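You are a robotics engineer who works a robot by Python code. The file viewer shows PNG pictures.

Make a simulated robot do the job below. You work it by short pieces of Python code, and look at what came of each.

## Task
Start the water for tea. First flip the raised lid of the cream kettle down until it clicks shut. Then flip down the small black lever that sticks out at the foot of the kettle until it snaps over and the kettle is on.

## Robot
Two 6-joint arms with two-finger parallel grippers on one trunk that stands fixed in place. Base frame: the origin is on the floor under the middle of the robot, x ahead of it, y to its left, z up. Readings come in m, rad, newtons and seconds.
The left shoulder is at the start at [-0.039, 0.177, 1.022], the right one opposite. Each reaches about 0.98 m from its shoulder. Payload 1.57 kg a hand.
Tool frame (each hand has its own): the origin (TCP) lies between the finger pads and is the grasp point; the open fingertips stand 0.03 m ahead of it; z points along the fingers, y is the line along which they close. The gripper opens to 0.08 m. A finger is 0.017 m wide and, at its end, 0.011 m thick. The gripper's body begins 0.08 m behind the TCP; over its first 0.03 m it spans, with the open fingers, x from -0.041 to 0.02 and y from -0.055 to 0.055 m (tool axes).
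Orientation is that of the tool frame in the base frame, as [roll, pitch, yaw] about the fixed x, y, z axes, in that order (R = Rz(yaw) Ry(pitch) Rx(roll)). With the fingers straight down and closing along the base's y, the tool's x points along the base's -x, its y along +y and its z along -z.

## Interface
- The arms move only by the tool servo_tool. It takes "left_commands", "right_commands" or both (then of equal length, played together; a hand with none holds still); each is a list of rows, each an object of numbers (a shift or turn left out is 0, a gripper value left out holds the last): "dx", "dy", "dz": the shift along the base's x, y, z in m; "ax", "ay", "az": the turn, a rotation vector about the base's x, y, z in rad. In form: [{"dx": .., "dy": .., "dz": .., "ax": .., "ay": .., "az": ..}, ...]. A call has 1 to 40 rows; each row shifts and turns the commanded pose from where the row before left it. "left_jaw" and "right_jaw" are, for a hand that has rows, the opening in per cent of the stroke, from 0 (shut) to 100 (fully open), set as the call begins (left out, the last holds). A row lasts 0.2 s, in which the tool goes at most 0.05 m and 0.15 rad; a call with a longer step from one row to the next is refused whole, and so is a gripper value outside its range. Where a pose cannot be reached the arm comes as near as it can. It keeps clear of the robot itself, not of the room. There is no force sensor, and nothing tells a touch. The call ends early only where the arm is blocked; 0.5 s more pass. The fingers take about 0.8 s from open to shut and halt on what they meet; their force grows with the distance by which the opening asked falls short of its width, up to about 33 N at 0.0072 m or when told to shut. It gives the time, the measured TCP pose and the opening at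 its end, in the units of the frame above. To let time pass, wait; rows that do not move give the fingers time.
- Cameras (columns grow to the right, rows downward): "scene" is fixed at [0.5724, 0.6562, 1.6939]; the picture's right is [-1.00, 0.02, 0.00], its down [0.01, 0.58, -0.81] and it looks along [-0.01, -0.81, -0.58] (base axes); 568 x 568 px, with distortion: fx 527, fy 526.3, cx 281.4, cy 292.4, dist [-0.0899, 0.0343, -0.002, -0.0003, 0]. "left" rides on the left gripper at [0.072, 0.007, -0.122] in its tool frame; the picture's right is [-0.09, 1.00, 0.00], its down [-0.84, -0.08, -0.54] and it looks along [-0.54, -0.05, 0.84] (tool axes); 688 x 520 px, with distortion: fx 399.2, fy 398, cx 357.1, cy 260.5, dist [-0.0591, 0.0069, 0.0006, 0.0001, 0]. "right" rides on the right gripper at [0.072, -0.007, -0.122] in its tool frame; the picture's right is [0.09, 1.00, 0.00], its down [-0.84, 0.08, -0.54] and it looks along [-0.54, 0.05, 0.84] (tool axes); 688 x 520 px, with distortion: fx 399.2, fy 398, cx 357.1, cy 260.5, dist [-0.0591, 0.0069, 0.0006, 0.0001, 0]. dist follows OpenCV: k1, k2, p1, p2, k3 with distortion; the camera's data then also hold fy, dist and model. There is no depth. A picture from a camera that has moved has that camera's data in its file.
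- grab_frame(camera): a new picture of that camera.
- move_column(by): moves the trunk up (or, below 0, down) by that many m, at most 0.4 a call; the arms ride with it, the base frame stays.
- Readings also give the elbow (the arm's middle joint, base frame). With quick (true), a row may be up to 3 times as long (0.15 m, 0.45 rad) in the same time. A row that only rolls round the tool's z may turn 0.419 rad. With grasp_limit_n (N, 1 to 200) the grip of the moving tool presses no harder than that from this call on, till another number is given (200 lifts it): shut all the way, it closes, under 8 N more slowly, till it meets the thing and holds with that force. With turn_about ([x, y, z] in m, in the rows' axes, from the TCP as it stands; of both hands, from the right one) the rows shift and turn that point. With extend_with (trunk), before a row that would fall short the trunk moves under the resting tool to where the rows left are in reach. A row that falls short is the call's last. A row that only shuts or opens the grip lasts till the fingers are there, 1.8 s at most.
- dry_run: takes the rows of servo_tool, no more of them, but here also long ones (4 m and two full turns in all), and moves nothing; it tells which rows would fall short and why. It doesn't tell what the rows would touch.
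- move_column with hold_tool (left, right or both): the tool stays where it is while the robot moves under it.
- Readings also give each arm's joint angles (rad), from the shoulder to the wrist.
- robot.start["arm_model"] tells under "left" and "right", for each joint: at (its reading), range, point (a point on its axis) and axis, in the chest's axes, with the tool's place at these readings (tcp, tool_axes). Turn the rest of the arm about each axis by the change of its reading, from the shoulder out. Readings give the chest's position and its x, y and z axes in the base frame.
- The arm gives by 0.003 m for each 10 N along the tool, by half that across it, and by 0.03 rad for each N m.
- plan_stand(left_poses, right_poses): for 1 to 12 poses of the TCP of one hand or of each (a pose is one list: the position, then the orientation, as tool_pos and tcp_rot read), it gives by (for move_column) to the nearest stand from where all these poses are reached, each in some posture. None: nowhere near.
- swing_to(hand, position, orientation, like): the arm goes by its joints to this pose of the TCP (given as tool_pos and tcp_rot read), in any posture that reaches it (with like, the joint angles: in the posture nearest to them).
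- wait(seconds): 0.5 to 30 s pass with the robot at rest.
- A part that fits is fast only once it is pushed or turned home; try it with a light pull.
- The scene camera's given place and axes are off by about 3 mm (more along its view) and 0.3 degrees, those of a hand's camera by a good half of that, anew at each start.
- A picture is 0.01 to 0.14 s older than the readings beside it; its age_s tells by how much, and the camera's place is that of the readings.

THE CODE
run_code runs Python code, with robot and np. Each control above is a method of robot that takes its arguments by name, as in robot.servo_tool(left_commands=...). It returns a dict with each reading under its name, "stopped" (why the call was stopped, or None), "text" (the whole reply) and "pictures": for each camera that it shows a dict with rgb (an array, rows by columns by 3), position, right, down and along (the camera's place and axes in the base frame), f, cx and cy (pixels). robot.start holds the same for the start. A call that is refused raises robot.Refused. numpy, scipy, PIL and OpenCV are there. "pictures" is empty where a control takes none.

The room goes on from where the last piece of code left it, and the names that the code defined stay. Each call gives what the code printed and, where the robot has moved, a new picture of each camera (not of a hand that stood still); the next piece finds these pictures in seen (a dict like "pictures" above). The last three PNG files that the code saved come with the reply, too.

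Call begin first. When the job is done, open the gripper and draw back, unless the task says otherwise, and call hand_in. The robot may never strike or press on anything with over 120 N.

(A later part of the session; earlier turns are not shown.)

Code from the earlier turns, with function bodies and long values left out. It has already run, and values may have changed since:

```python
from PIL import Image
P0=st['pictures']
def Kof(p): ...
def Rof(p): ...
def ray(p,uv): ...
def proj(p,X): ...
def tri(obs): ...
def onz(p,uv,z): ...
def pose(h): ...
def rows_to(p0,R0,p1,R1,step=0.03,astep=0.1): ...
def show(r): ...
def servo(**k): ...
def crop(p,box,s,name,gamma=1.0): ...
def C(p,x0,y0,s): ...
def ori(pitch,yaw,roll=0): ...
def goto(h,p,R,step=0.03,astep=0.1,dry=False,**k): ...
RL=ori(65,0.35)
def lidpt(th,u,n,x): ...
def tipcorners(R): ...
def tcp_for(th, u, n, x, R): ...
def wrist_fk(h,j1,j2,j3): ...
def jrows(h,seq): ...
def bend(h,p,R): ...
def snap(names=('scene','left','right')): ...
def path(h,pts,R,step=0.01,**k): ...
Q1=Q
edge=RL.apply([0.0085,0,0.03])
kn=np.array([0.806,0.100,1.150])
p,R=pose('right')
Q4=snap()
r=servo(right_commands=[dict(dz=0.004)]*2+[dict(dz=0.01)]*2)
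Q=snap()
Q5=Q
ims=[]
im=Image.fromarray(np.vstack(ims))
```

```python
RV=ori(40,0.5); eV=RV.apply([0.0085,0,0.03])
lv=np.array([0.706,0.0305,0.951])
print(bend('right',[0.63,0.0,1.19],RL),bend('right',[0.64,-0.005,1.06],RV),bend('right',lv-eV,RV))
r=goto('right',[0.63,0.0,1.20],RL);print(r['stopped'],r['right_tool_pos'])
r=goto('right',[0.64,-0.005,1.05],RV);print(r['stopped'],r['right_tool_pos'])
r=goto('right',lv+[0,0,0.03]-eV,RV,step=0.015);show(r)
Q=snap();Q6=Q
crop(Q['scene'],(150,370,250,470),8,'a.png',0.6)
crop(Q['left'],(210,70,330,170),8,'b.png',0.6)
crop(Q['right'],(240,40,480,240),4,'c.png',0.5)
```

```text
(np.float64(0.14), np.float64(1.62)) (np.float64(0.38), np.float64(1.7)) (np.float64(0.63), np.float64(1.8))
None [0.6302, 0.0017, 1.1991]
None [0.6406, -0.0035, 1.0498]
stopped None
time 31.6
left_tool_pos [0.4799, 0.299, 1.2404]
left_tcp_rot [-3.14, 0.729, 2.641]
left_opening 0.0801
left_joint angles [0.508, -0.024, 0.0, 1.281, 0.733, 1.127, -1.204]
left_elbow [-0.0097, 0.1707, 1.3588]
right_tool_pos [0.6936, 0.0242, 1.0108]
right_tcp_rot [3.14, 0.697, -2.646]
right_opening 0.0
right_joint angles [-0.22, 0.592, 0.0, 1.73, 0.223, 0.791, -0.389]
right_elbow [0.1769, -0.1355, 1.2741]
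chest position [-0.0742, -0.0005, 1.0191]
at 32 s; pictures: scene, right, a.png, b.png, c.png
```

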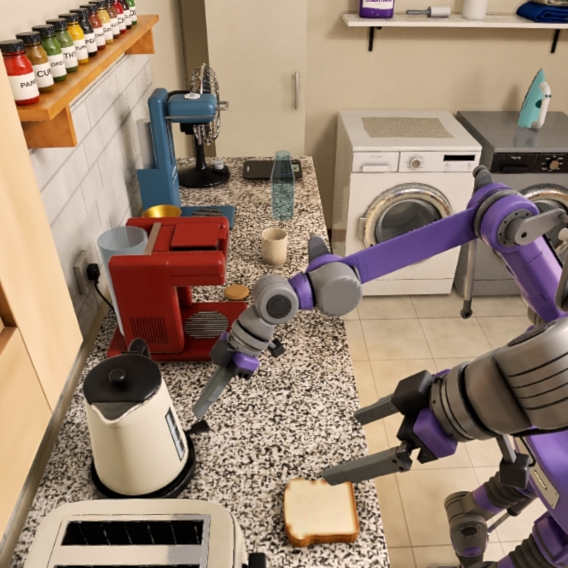

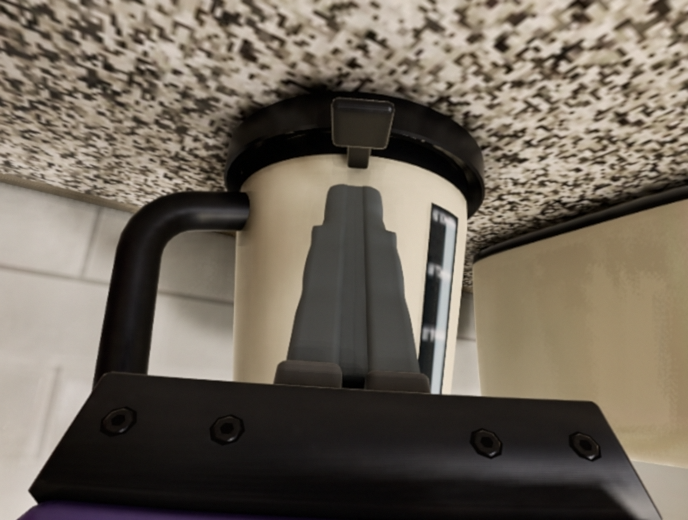

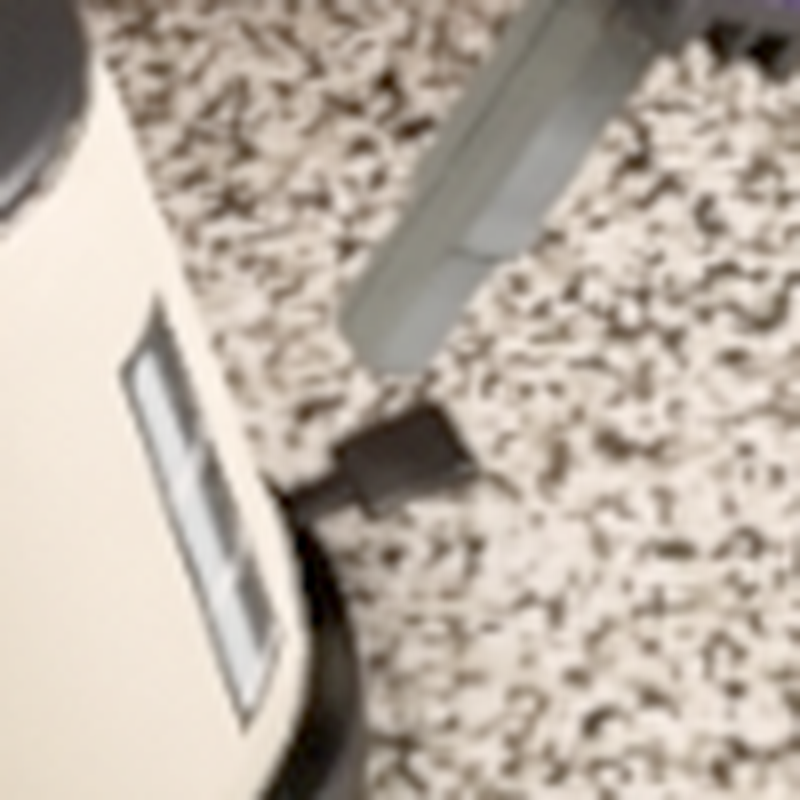

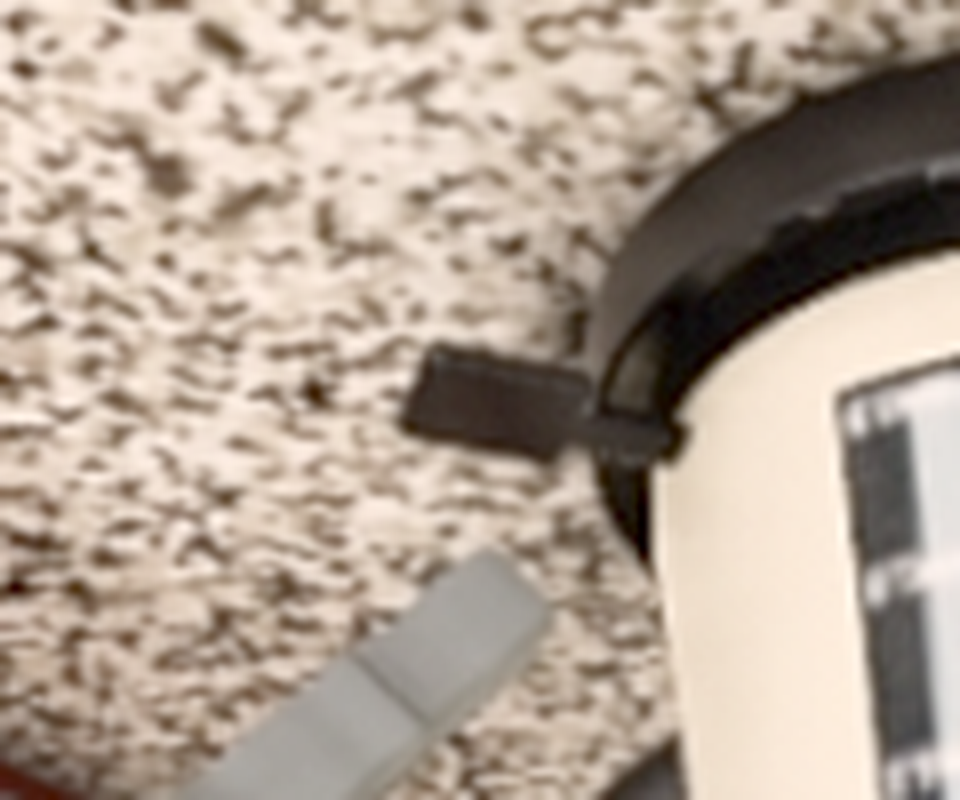

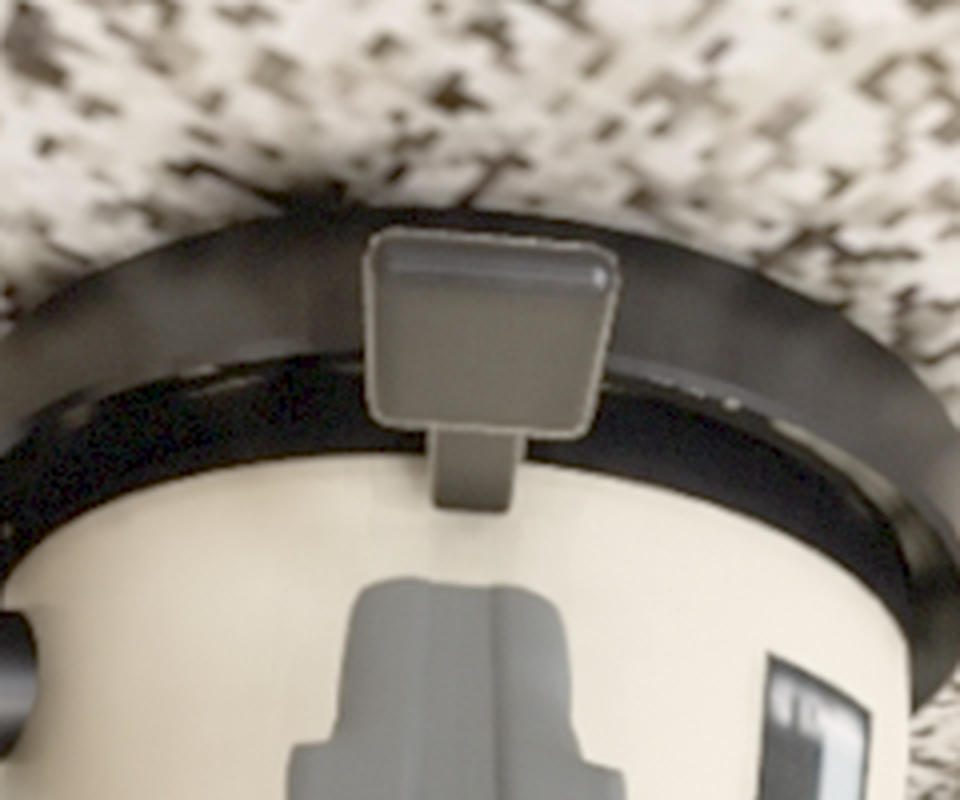

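```python
S=C(Q['scene'],150,370,8);L=C(Q['left'],210,70,8);R_=C(Q['right'],240,40,4)
c=[tri([S(432,402),L(402,428),R_(370,262)]),tri([S(472,460),L(430,355),R_(614,280)]),tri([S(335,447),L(553,460),R_(372,424)]),tri([S(370,508),L(590,385),R_(592,435)])]
for x in c:print(x)
cen=np.mean([x[0] for x in c],0);print(cen)
print('root',tri([L(680,445),R_(472,510)]))
p,R=pose('right');e=p+R.apply([0.0085,0,0.03]);print(e,tri([S(400,372),L(490,548),R_(560,592)]))
r=goto('right',np.array([cen[0]-0.001,cen[1]-0.0005,cen[2]+0.008])-eV,RV,step=0.006);print(r['stopped'],r['right_tool_pos'])
Q=snap();Q7=Q
def lev(Q):
    crop(Q['scene'],(150,370,250,470),8,'a.png',0.6)
    crop(Q['left'],(210,70,330,170),8,'b.png',0.6)
    crop(Q['right'],(240,80,480,280),4,'c.png',0.5)
lev(Q)
```

```text
(array([0.7038, 0.0126, 0.9472]), [[-0.4, 1.5], [-1.4, 1.7], [0.8, -0.9]])
(array([0.691 , 0.0329, 0.9491]), [[0.5, 2.2], [-1.1, 2.0], [-2.8, 1.2]])
(array([0.7255, 0.0267, 0.9489]), [[-1.1, 1.3], [-1.9, 2.1], [3.6, -2.7]])
(array([0.7131, 0.0475, 0.9499]), [[0.1, 2.4], [-1.6, 2.5], [-0.8, -0.1]])
[0.70835  0.029925 0.948775]
root (array([0.7393, 0.0483, 0.946 ]), [[0.4, 1.1], [1.4, -2.7]])
[0.70478451 0.03030059 0.98234057] (array([0.7033, 0.0351, 0.9805]), [[0.9, 2.5], [-1.0, 1.7], [-5.2, 3.1]])
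None [0.6969, 0.0214, 0.9847]
at 33 s; pictures: scene, right, a.png, b.png, c.png
```

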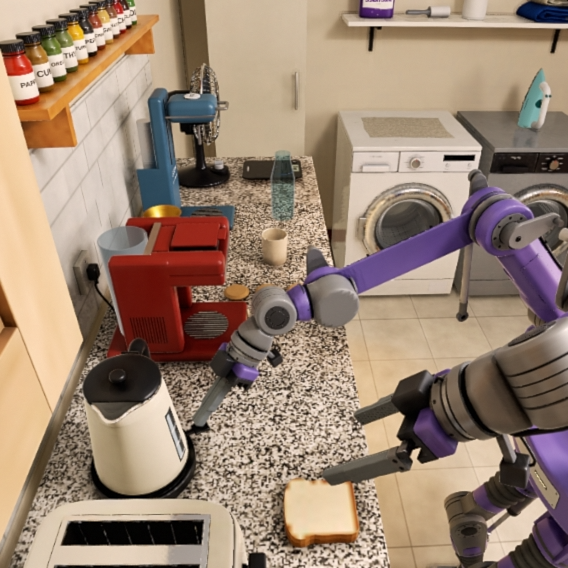

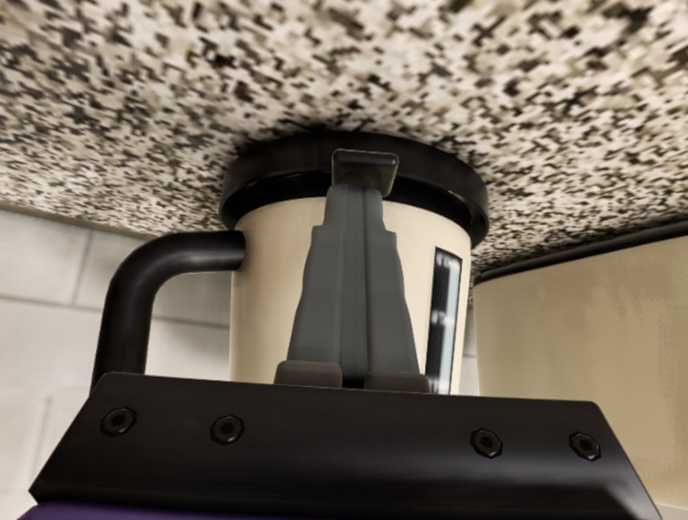

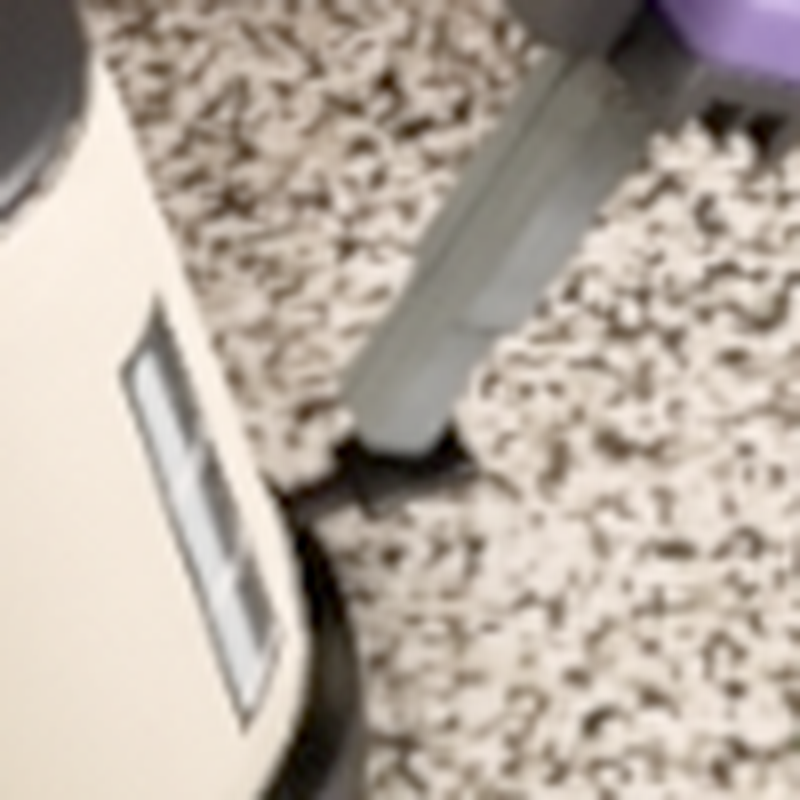

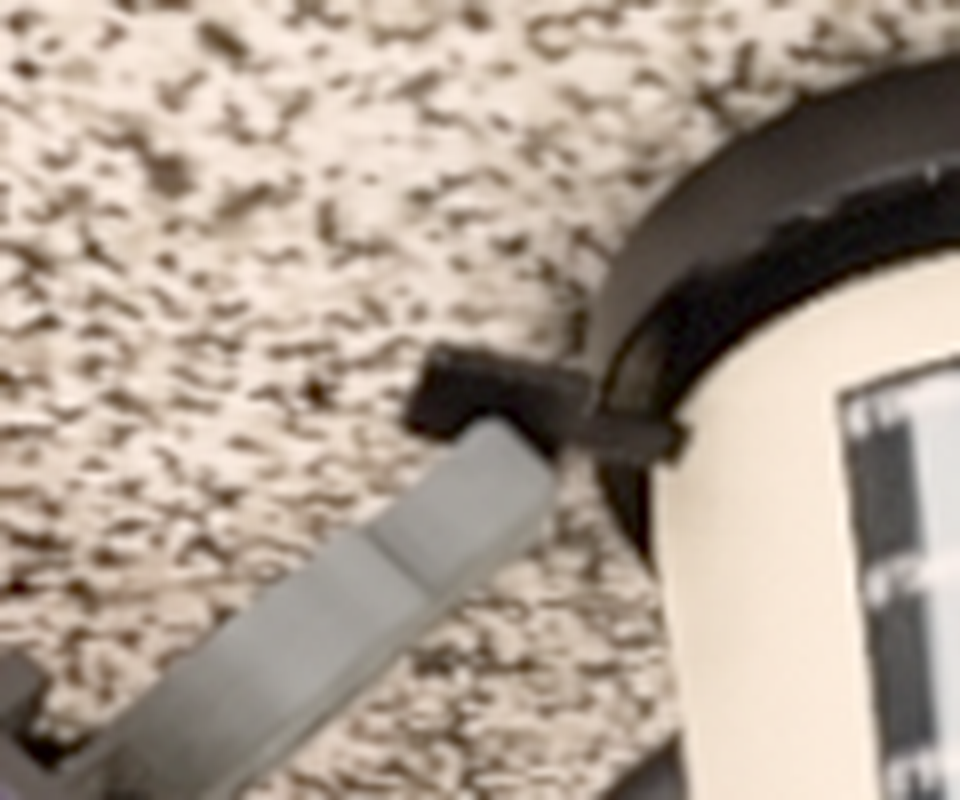

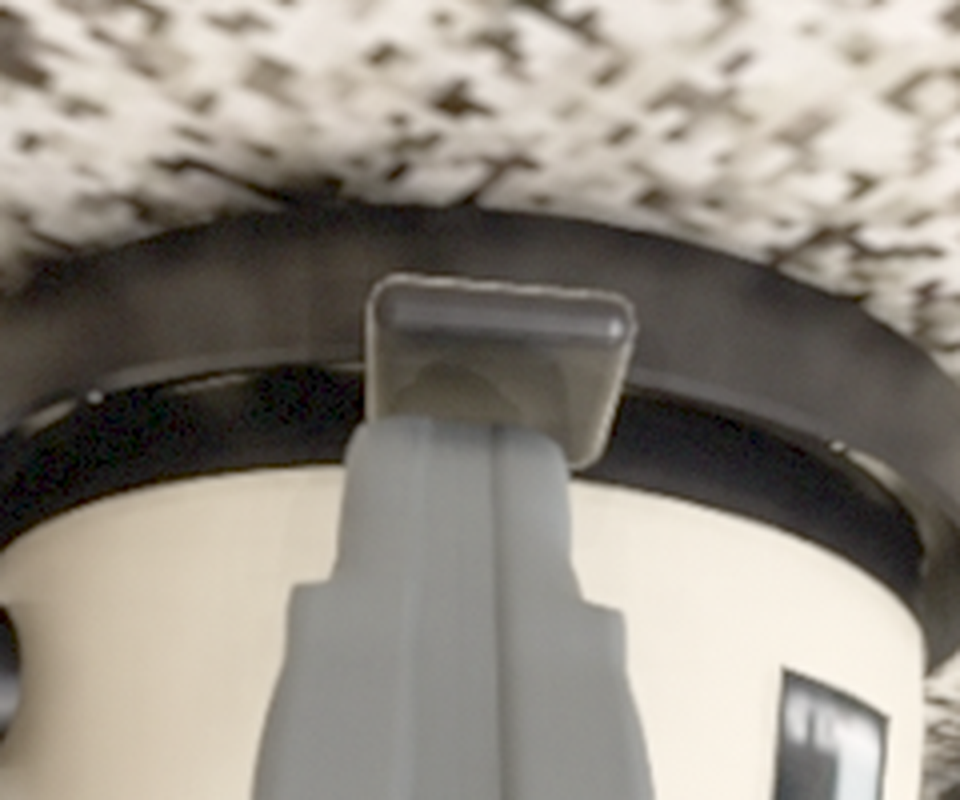

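```python
r=servo(right_commands=[dict(dx=-0.0015,dy=0.0027)]+[dict(dz=-0.002)]*6);print(r['stopped'],r['right_tool_pos'],r['right_tcp_rot'])
Q=snap();Q8=Q;lev(Q)
```

```text
None [0.6952, 0.0247, 0.9733] [3.138, 0.701, -2.64]
at 35 s; pictures: scene, right, a.png, b.png, c.png
```

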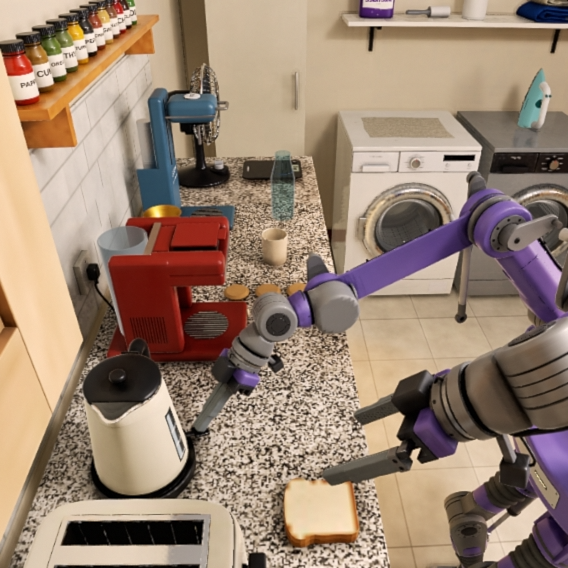

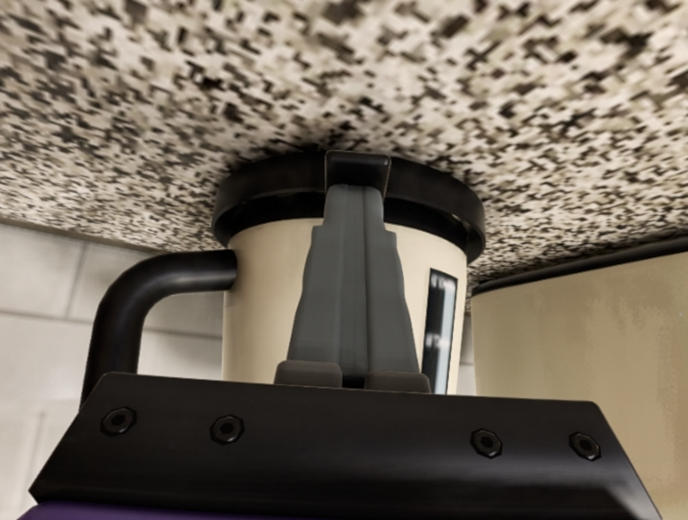

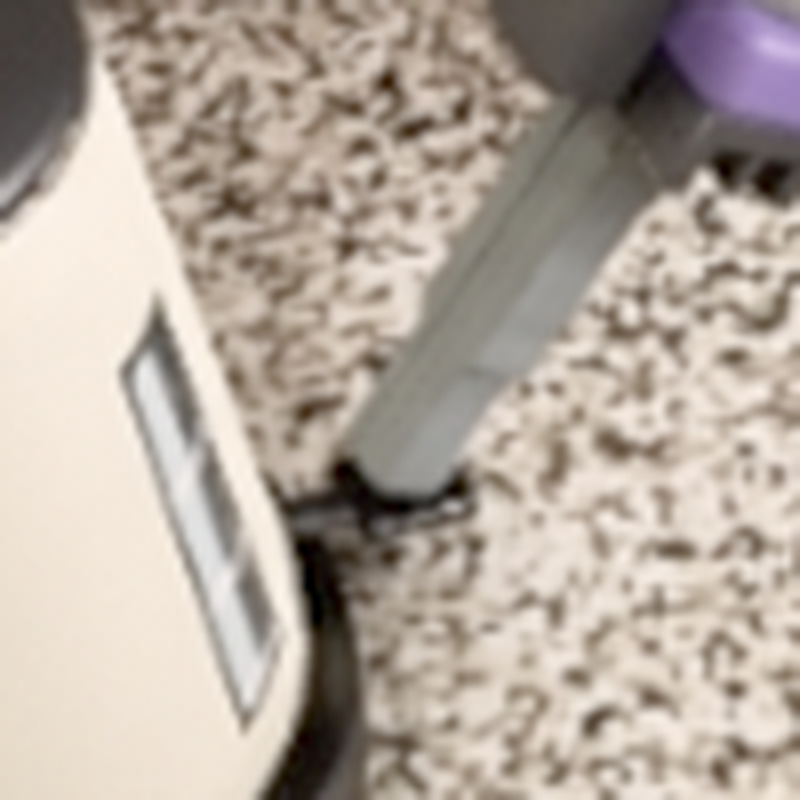

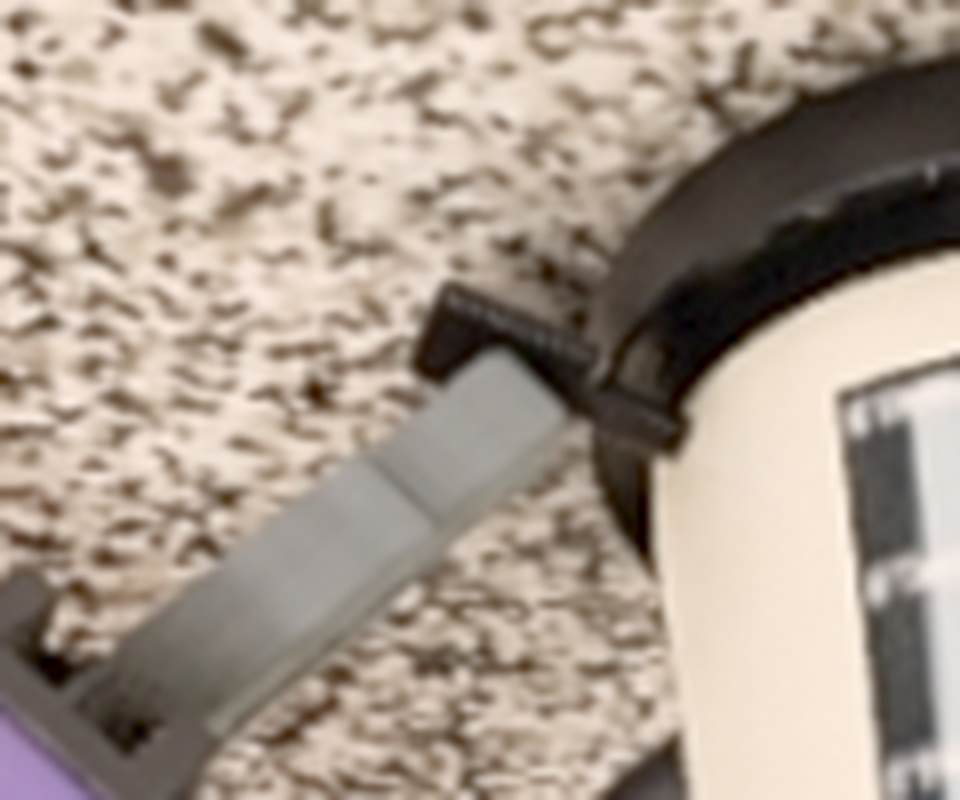

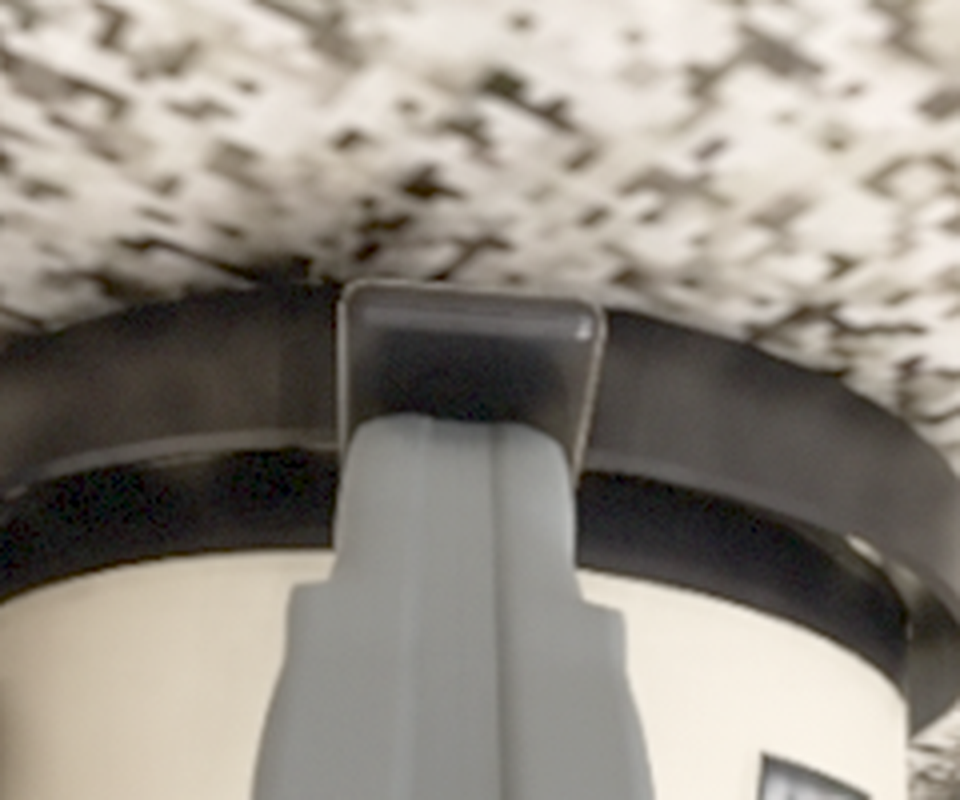

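```python
r=servo(right_commands=[dict(dz=-0.002)]*2);print(r['stopped'],r['right_tool_pos'],r['right_tcp_rot'])
Q=snap();Q9=Q;lev(Q)
```

```text
None [0.6951, 0.0238, 0.9705] [3.14, 0.703, -2.639]
at 35 s; pictures: scene, a.png, b.png, c.png
```

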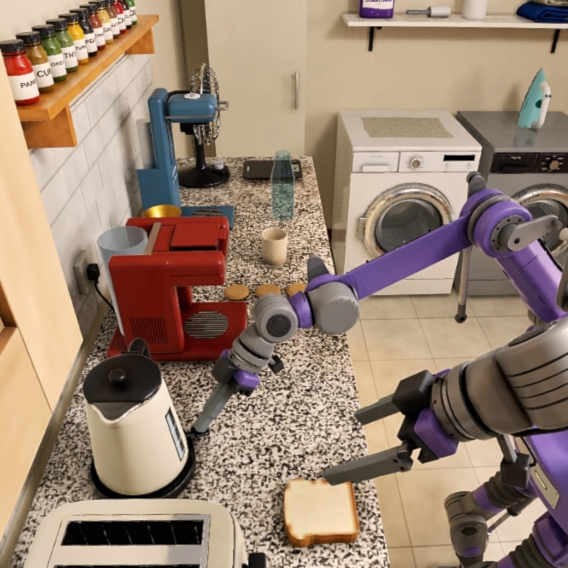

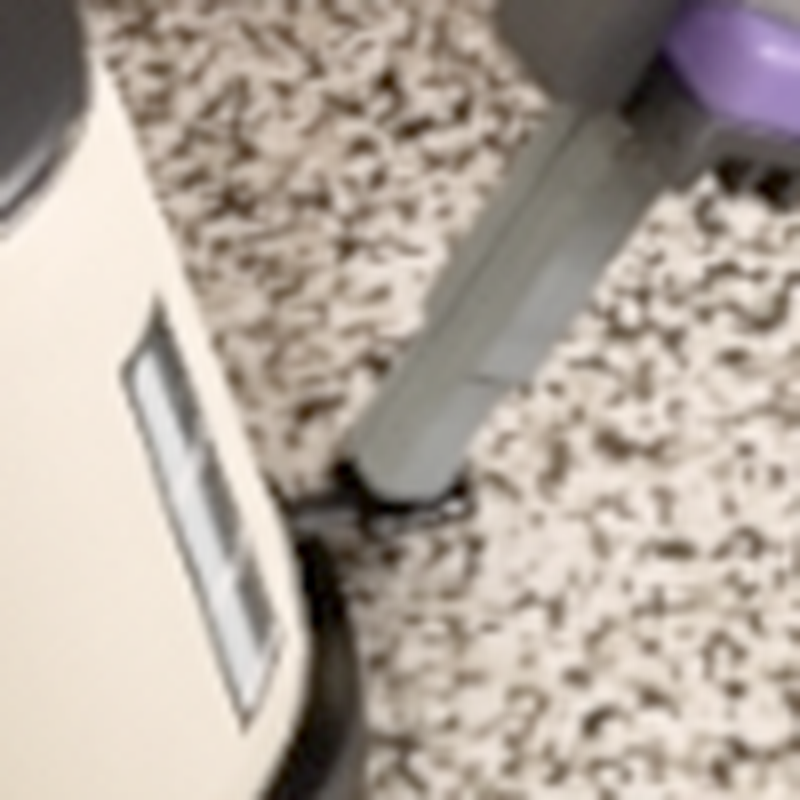

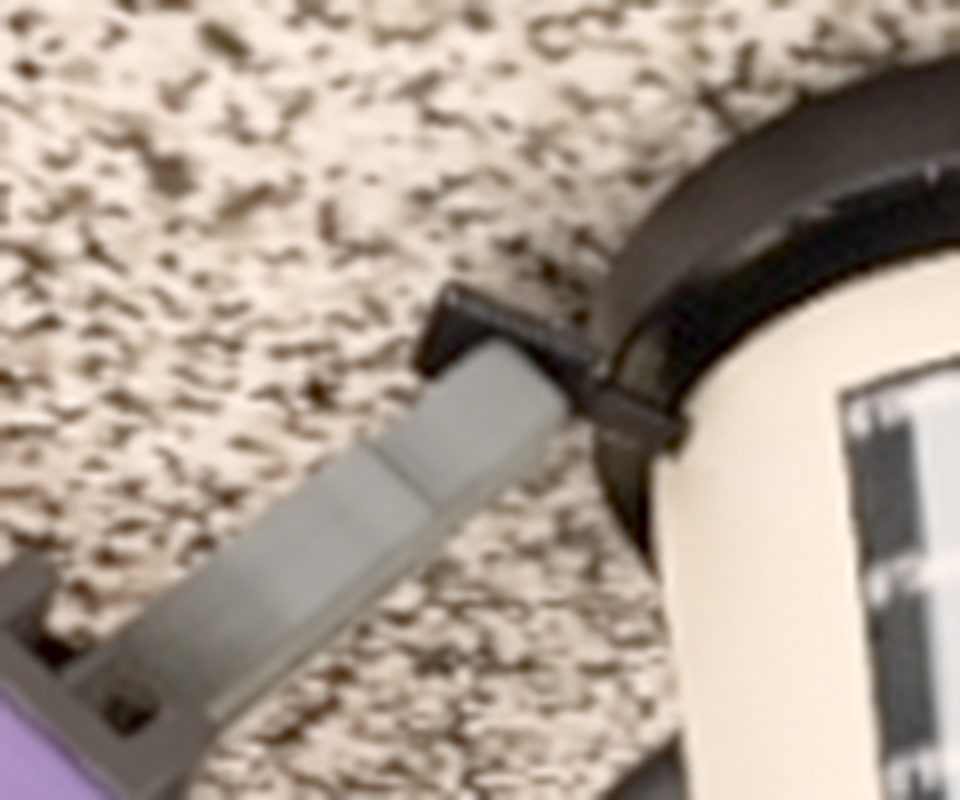

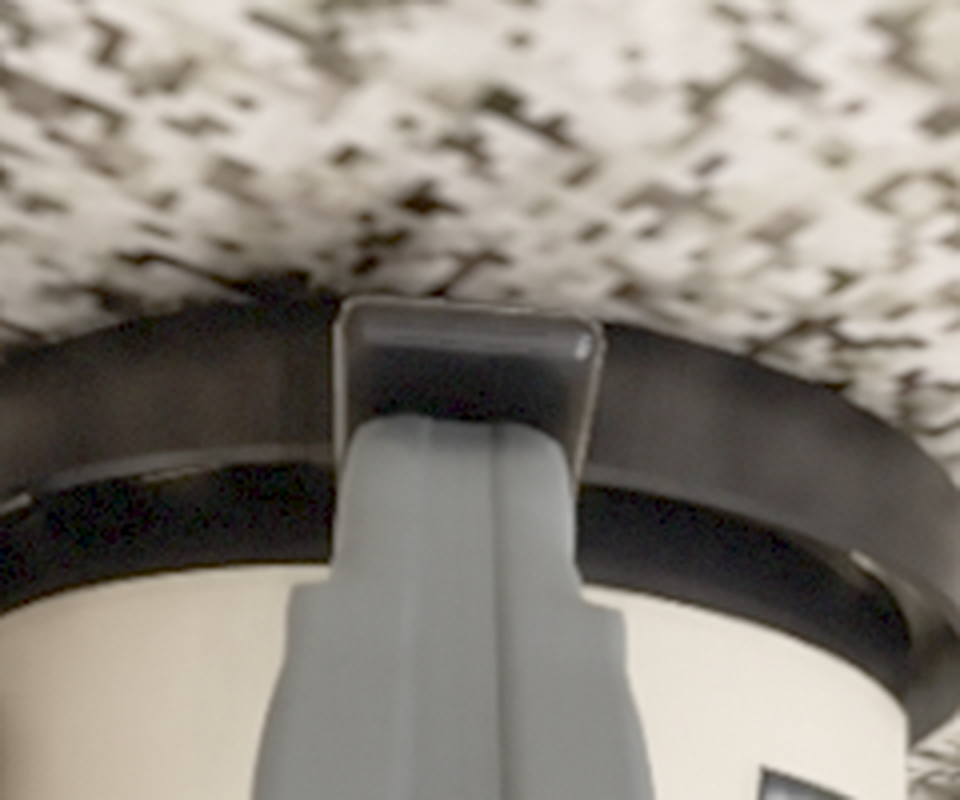

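```python
r=servo(right_commands=[dict(dz=0.005)]*2+[dict(dz=0.01)]*3);print(r['stopped'],r['right_tool_pos'],r['right_tcp_rot'])
r=robot.wait(seconds=2)
Q=snap();Q10=Q
ims=[]
for q in (Q6,Q9,Q10):
    a=(255*(q['left']['rgb'][90:150,240:340]/255.)**0.6).astype(np.uint8)
    b=(255*(q['scene']['rgb'][400:460,150:250]/255.)**0.6).astype(np.uint8)
    ims.append(np.hstack([a,b]))
im=Image.fromarray(np.vstack(ims));im.resize((im.width*6,im.height*6),Image.LANCZOS).save('a.png')
crop(Q['right'],(240,40,480,240),4,'c.png',0.5)
```

```text
None [0.6944, 0.0241, 1.0103] [3.141, 0.698, -2.638]
at 39 s; pictures: scene, right, a.png, c.png
```

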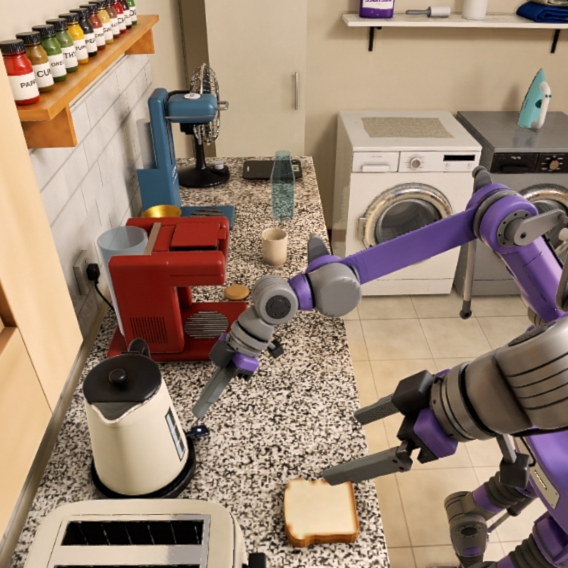

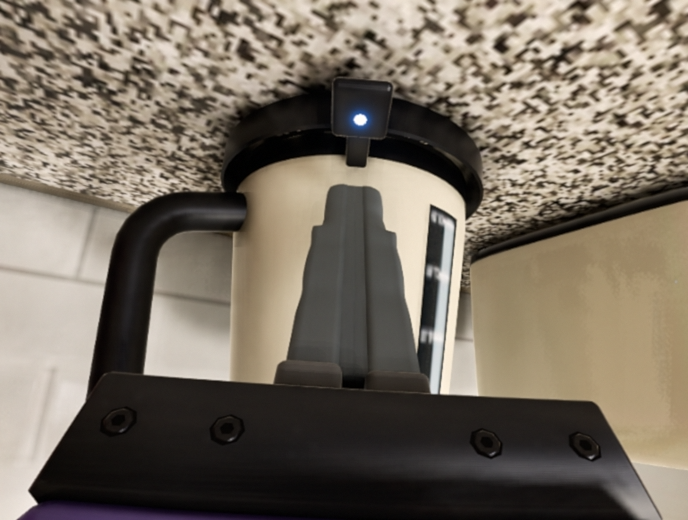

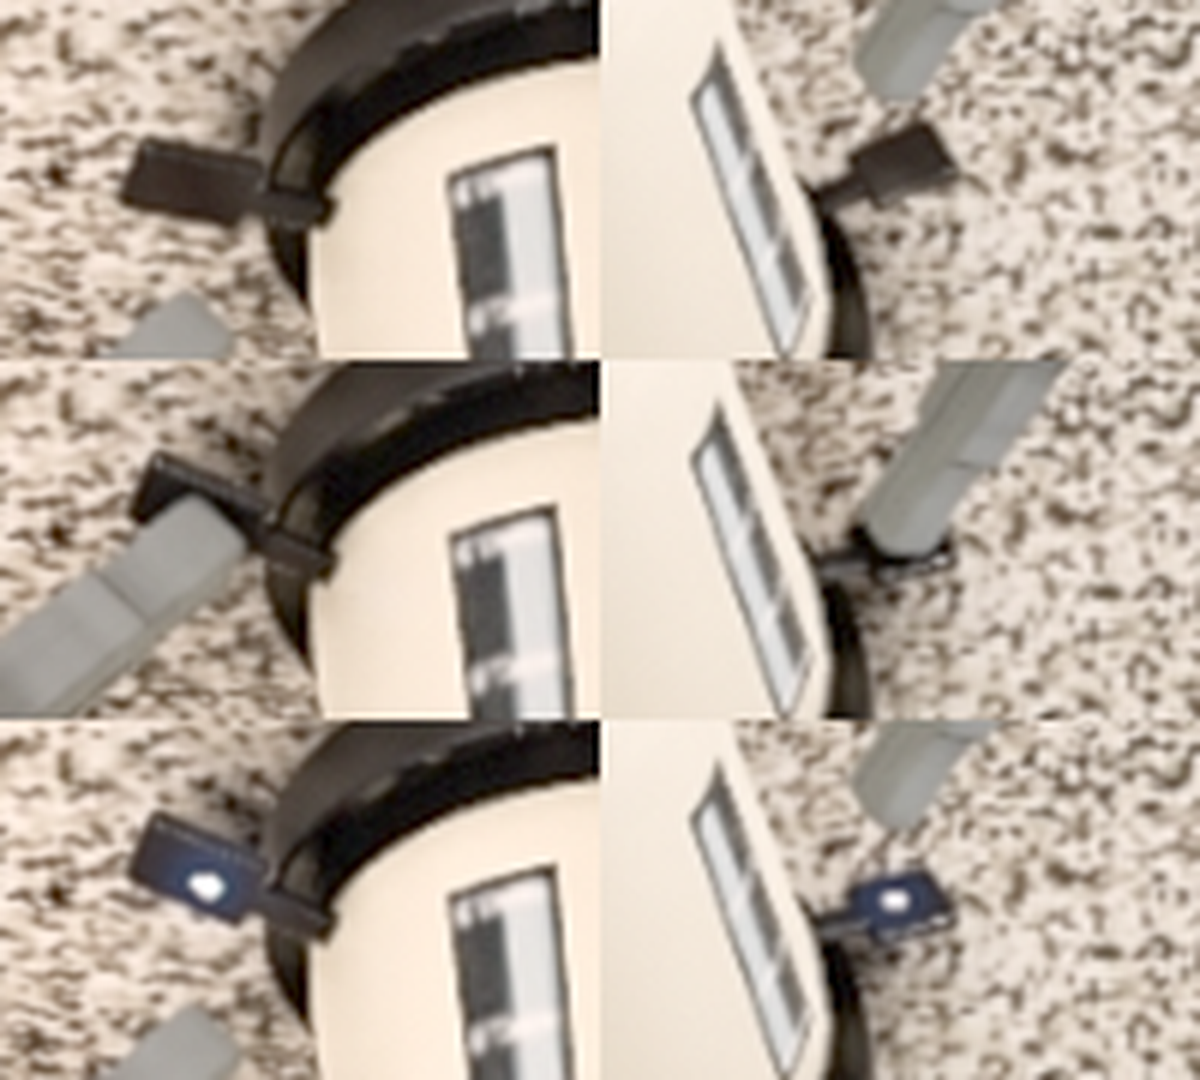

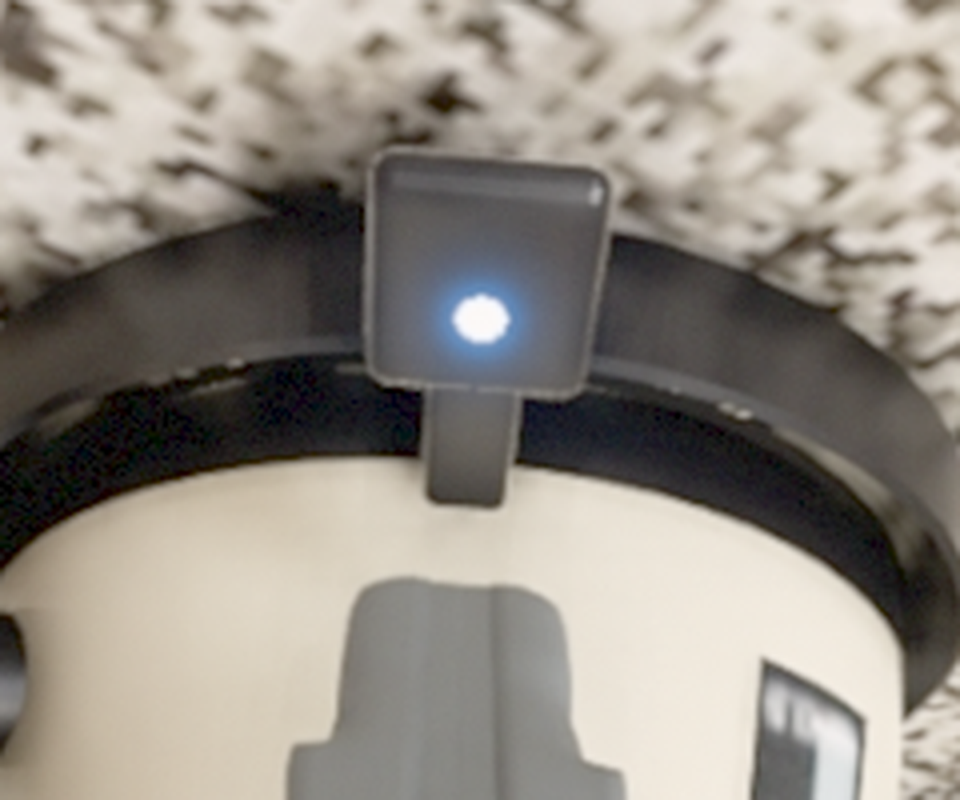

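```python
r=goto('right',[0.60,-0.03,1.10],RV);print(r['stopped'],r['right_tool_pos'])
r=goto('right',[0.48,-0.10,1.20],ori(40,0.45),right_jaw=100);show(r)
robot.wait(seconds=2)
Q=snap()
a=P0['scene']['rgb'][130:568,0:400];b=Q['scene']['rgb'][130:568,0:400]
im=Image.fromarray(np.hstack([a,b]));im.resize((im.width*2,im.height*2),Image.LANCZOS).save('a.png')
Image.fromarray(Q['left']['rgb']).save('b.png')
```

```text
None [0.6008, -0.0303, 1.0974]
stopped None
time 41.9
left_tool_pos [0.4797, 0.2989, 1.2417]
left_tcp_rot [-3.14, 0.73, 2.64]
left_opening 0.0801
left_joint angles [0.508, -0.024, 0.0, 1.281, 0.735, 1.127, -1.204]
left_elbow [-0.0089, 0.1725, 1.3584]
right_tool_pos [0.4803, -0.0993, 1.2015]
right_tcp_rot [-3.137, 0.701, -2.687]
right_opening 0.0801
right_joint angles [-0.045, -0.176, 0.0, 1.379, 0.344, 0.824, -0.562]
right_elbow [-0.0633, -0.1775, 1.3578]
chest position [-0.0744, -0.0005, 1.019]
at 44 s; pictures: scene, right, a.png, b.png
```

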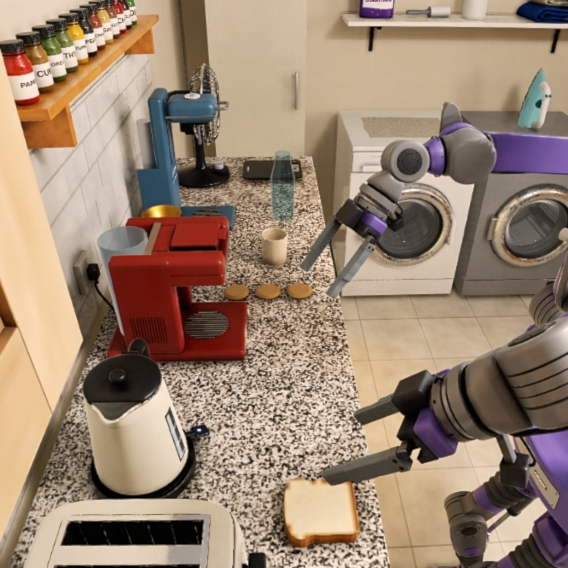

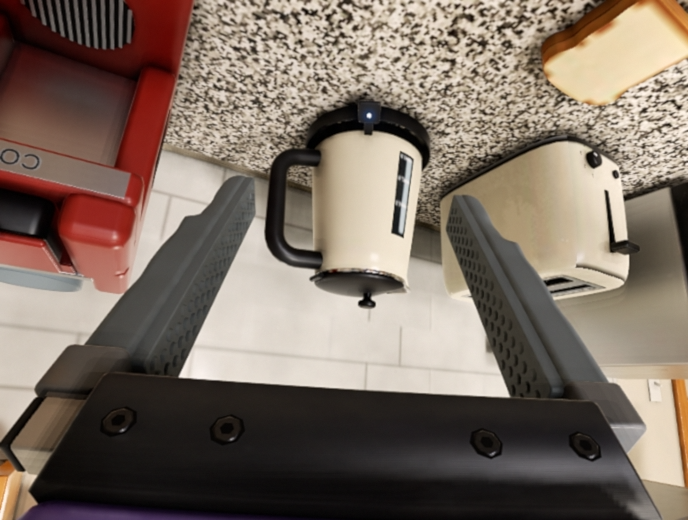

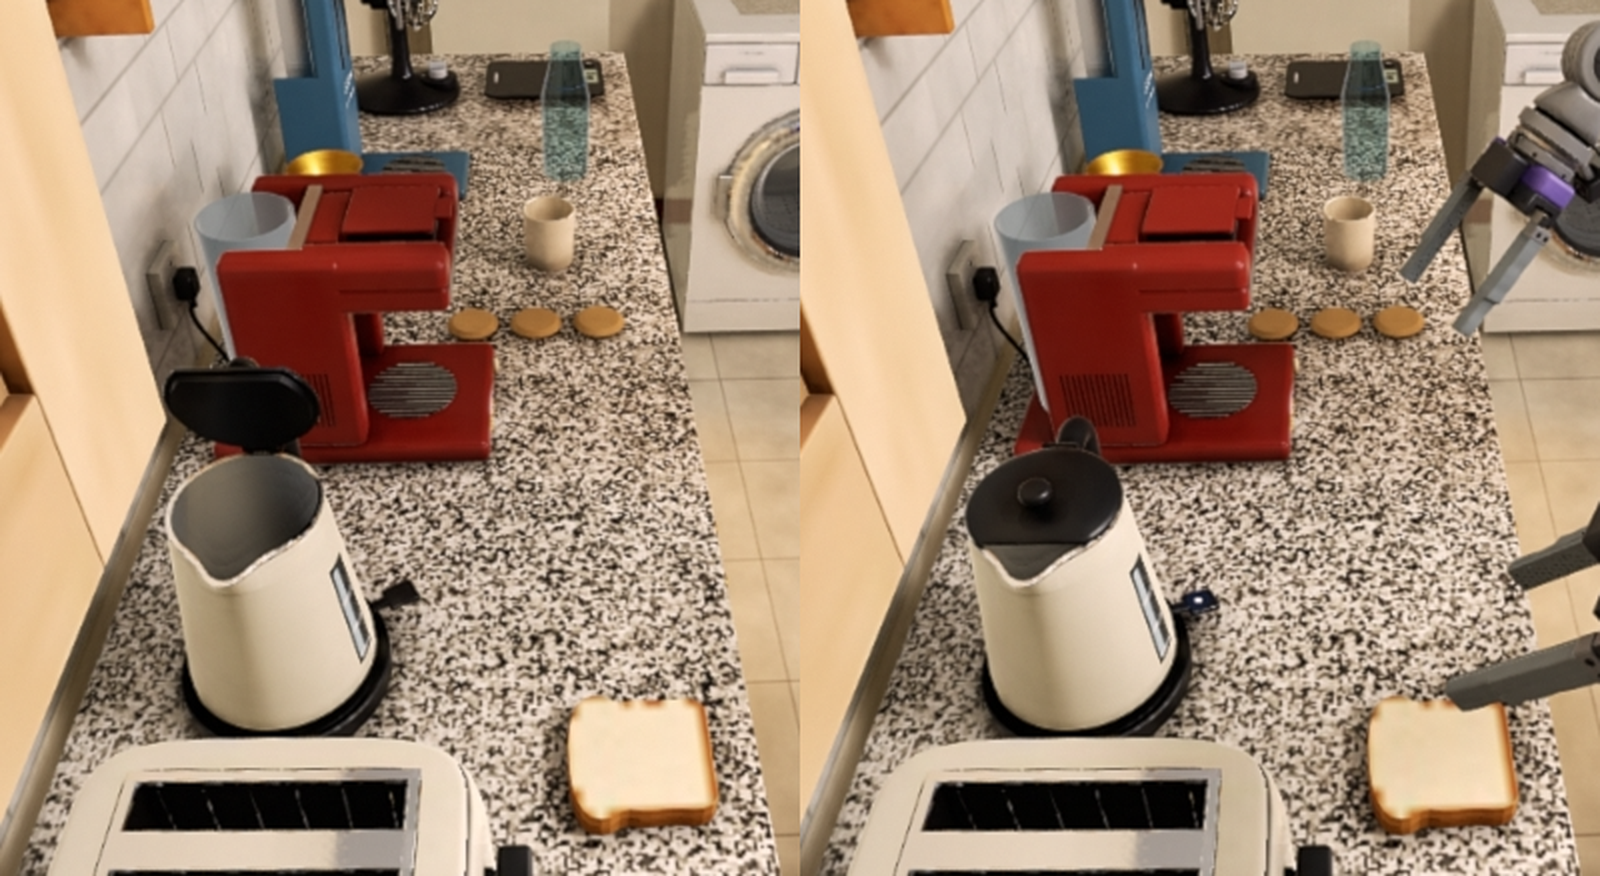

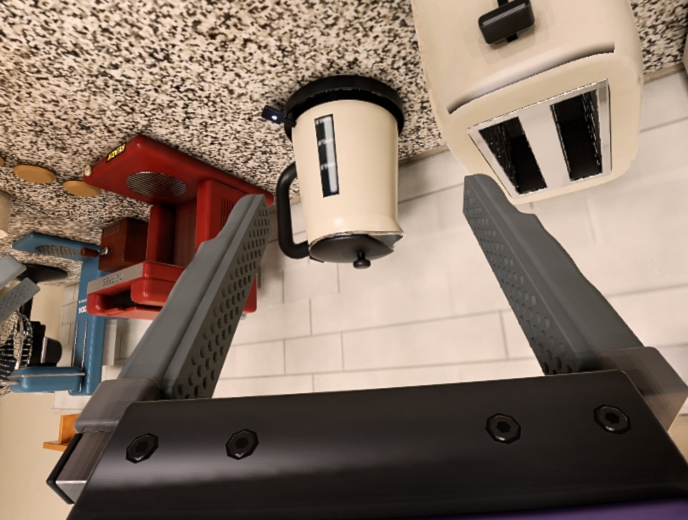

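Request:
hand_in()

```text
Handed in.
```

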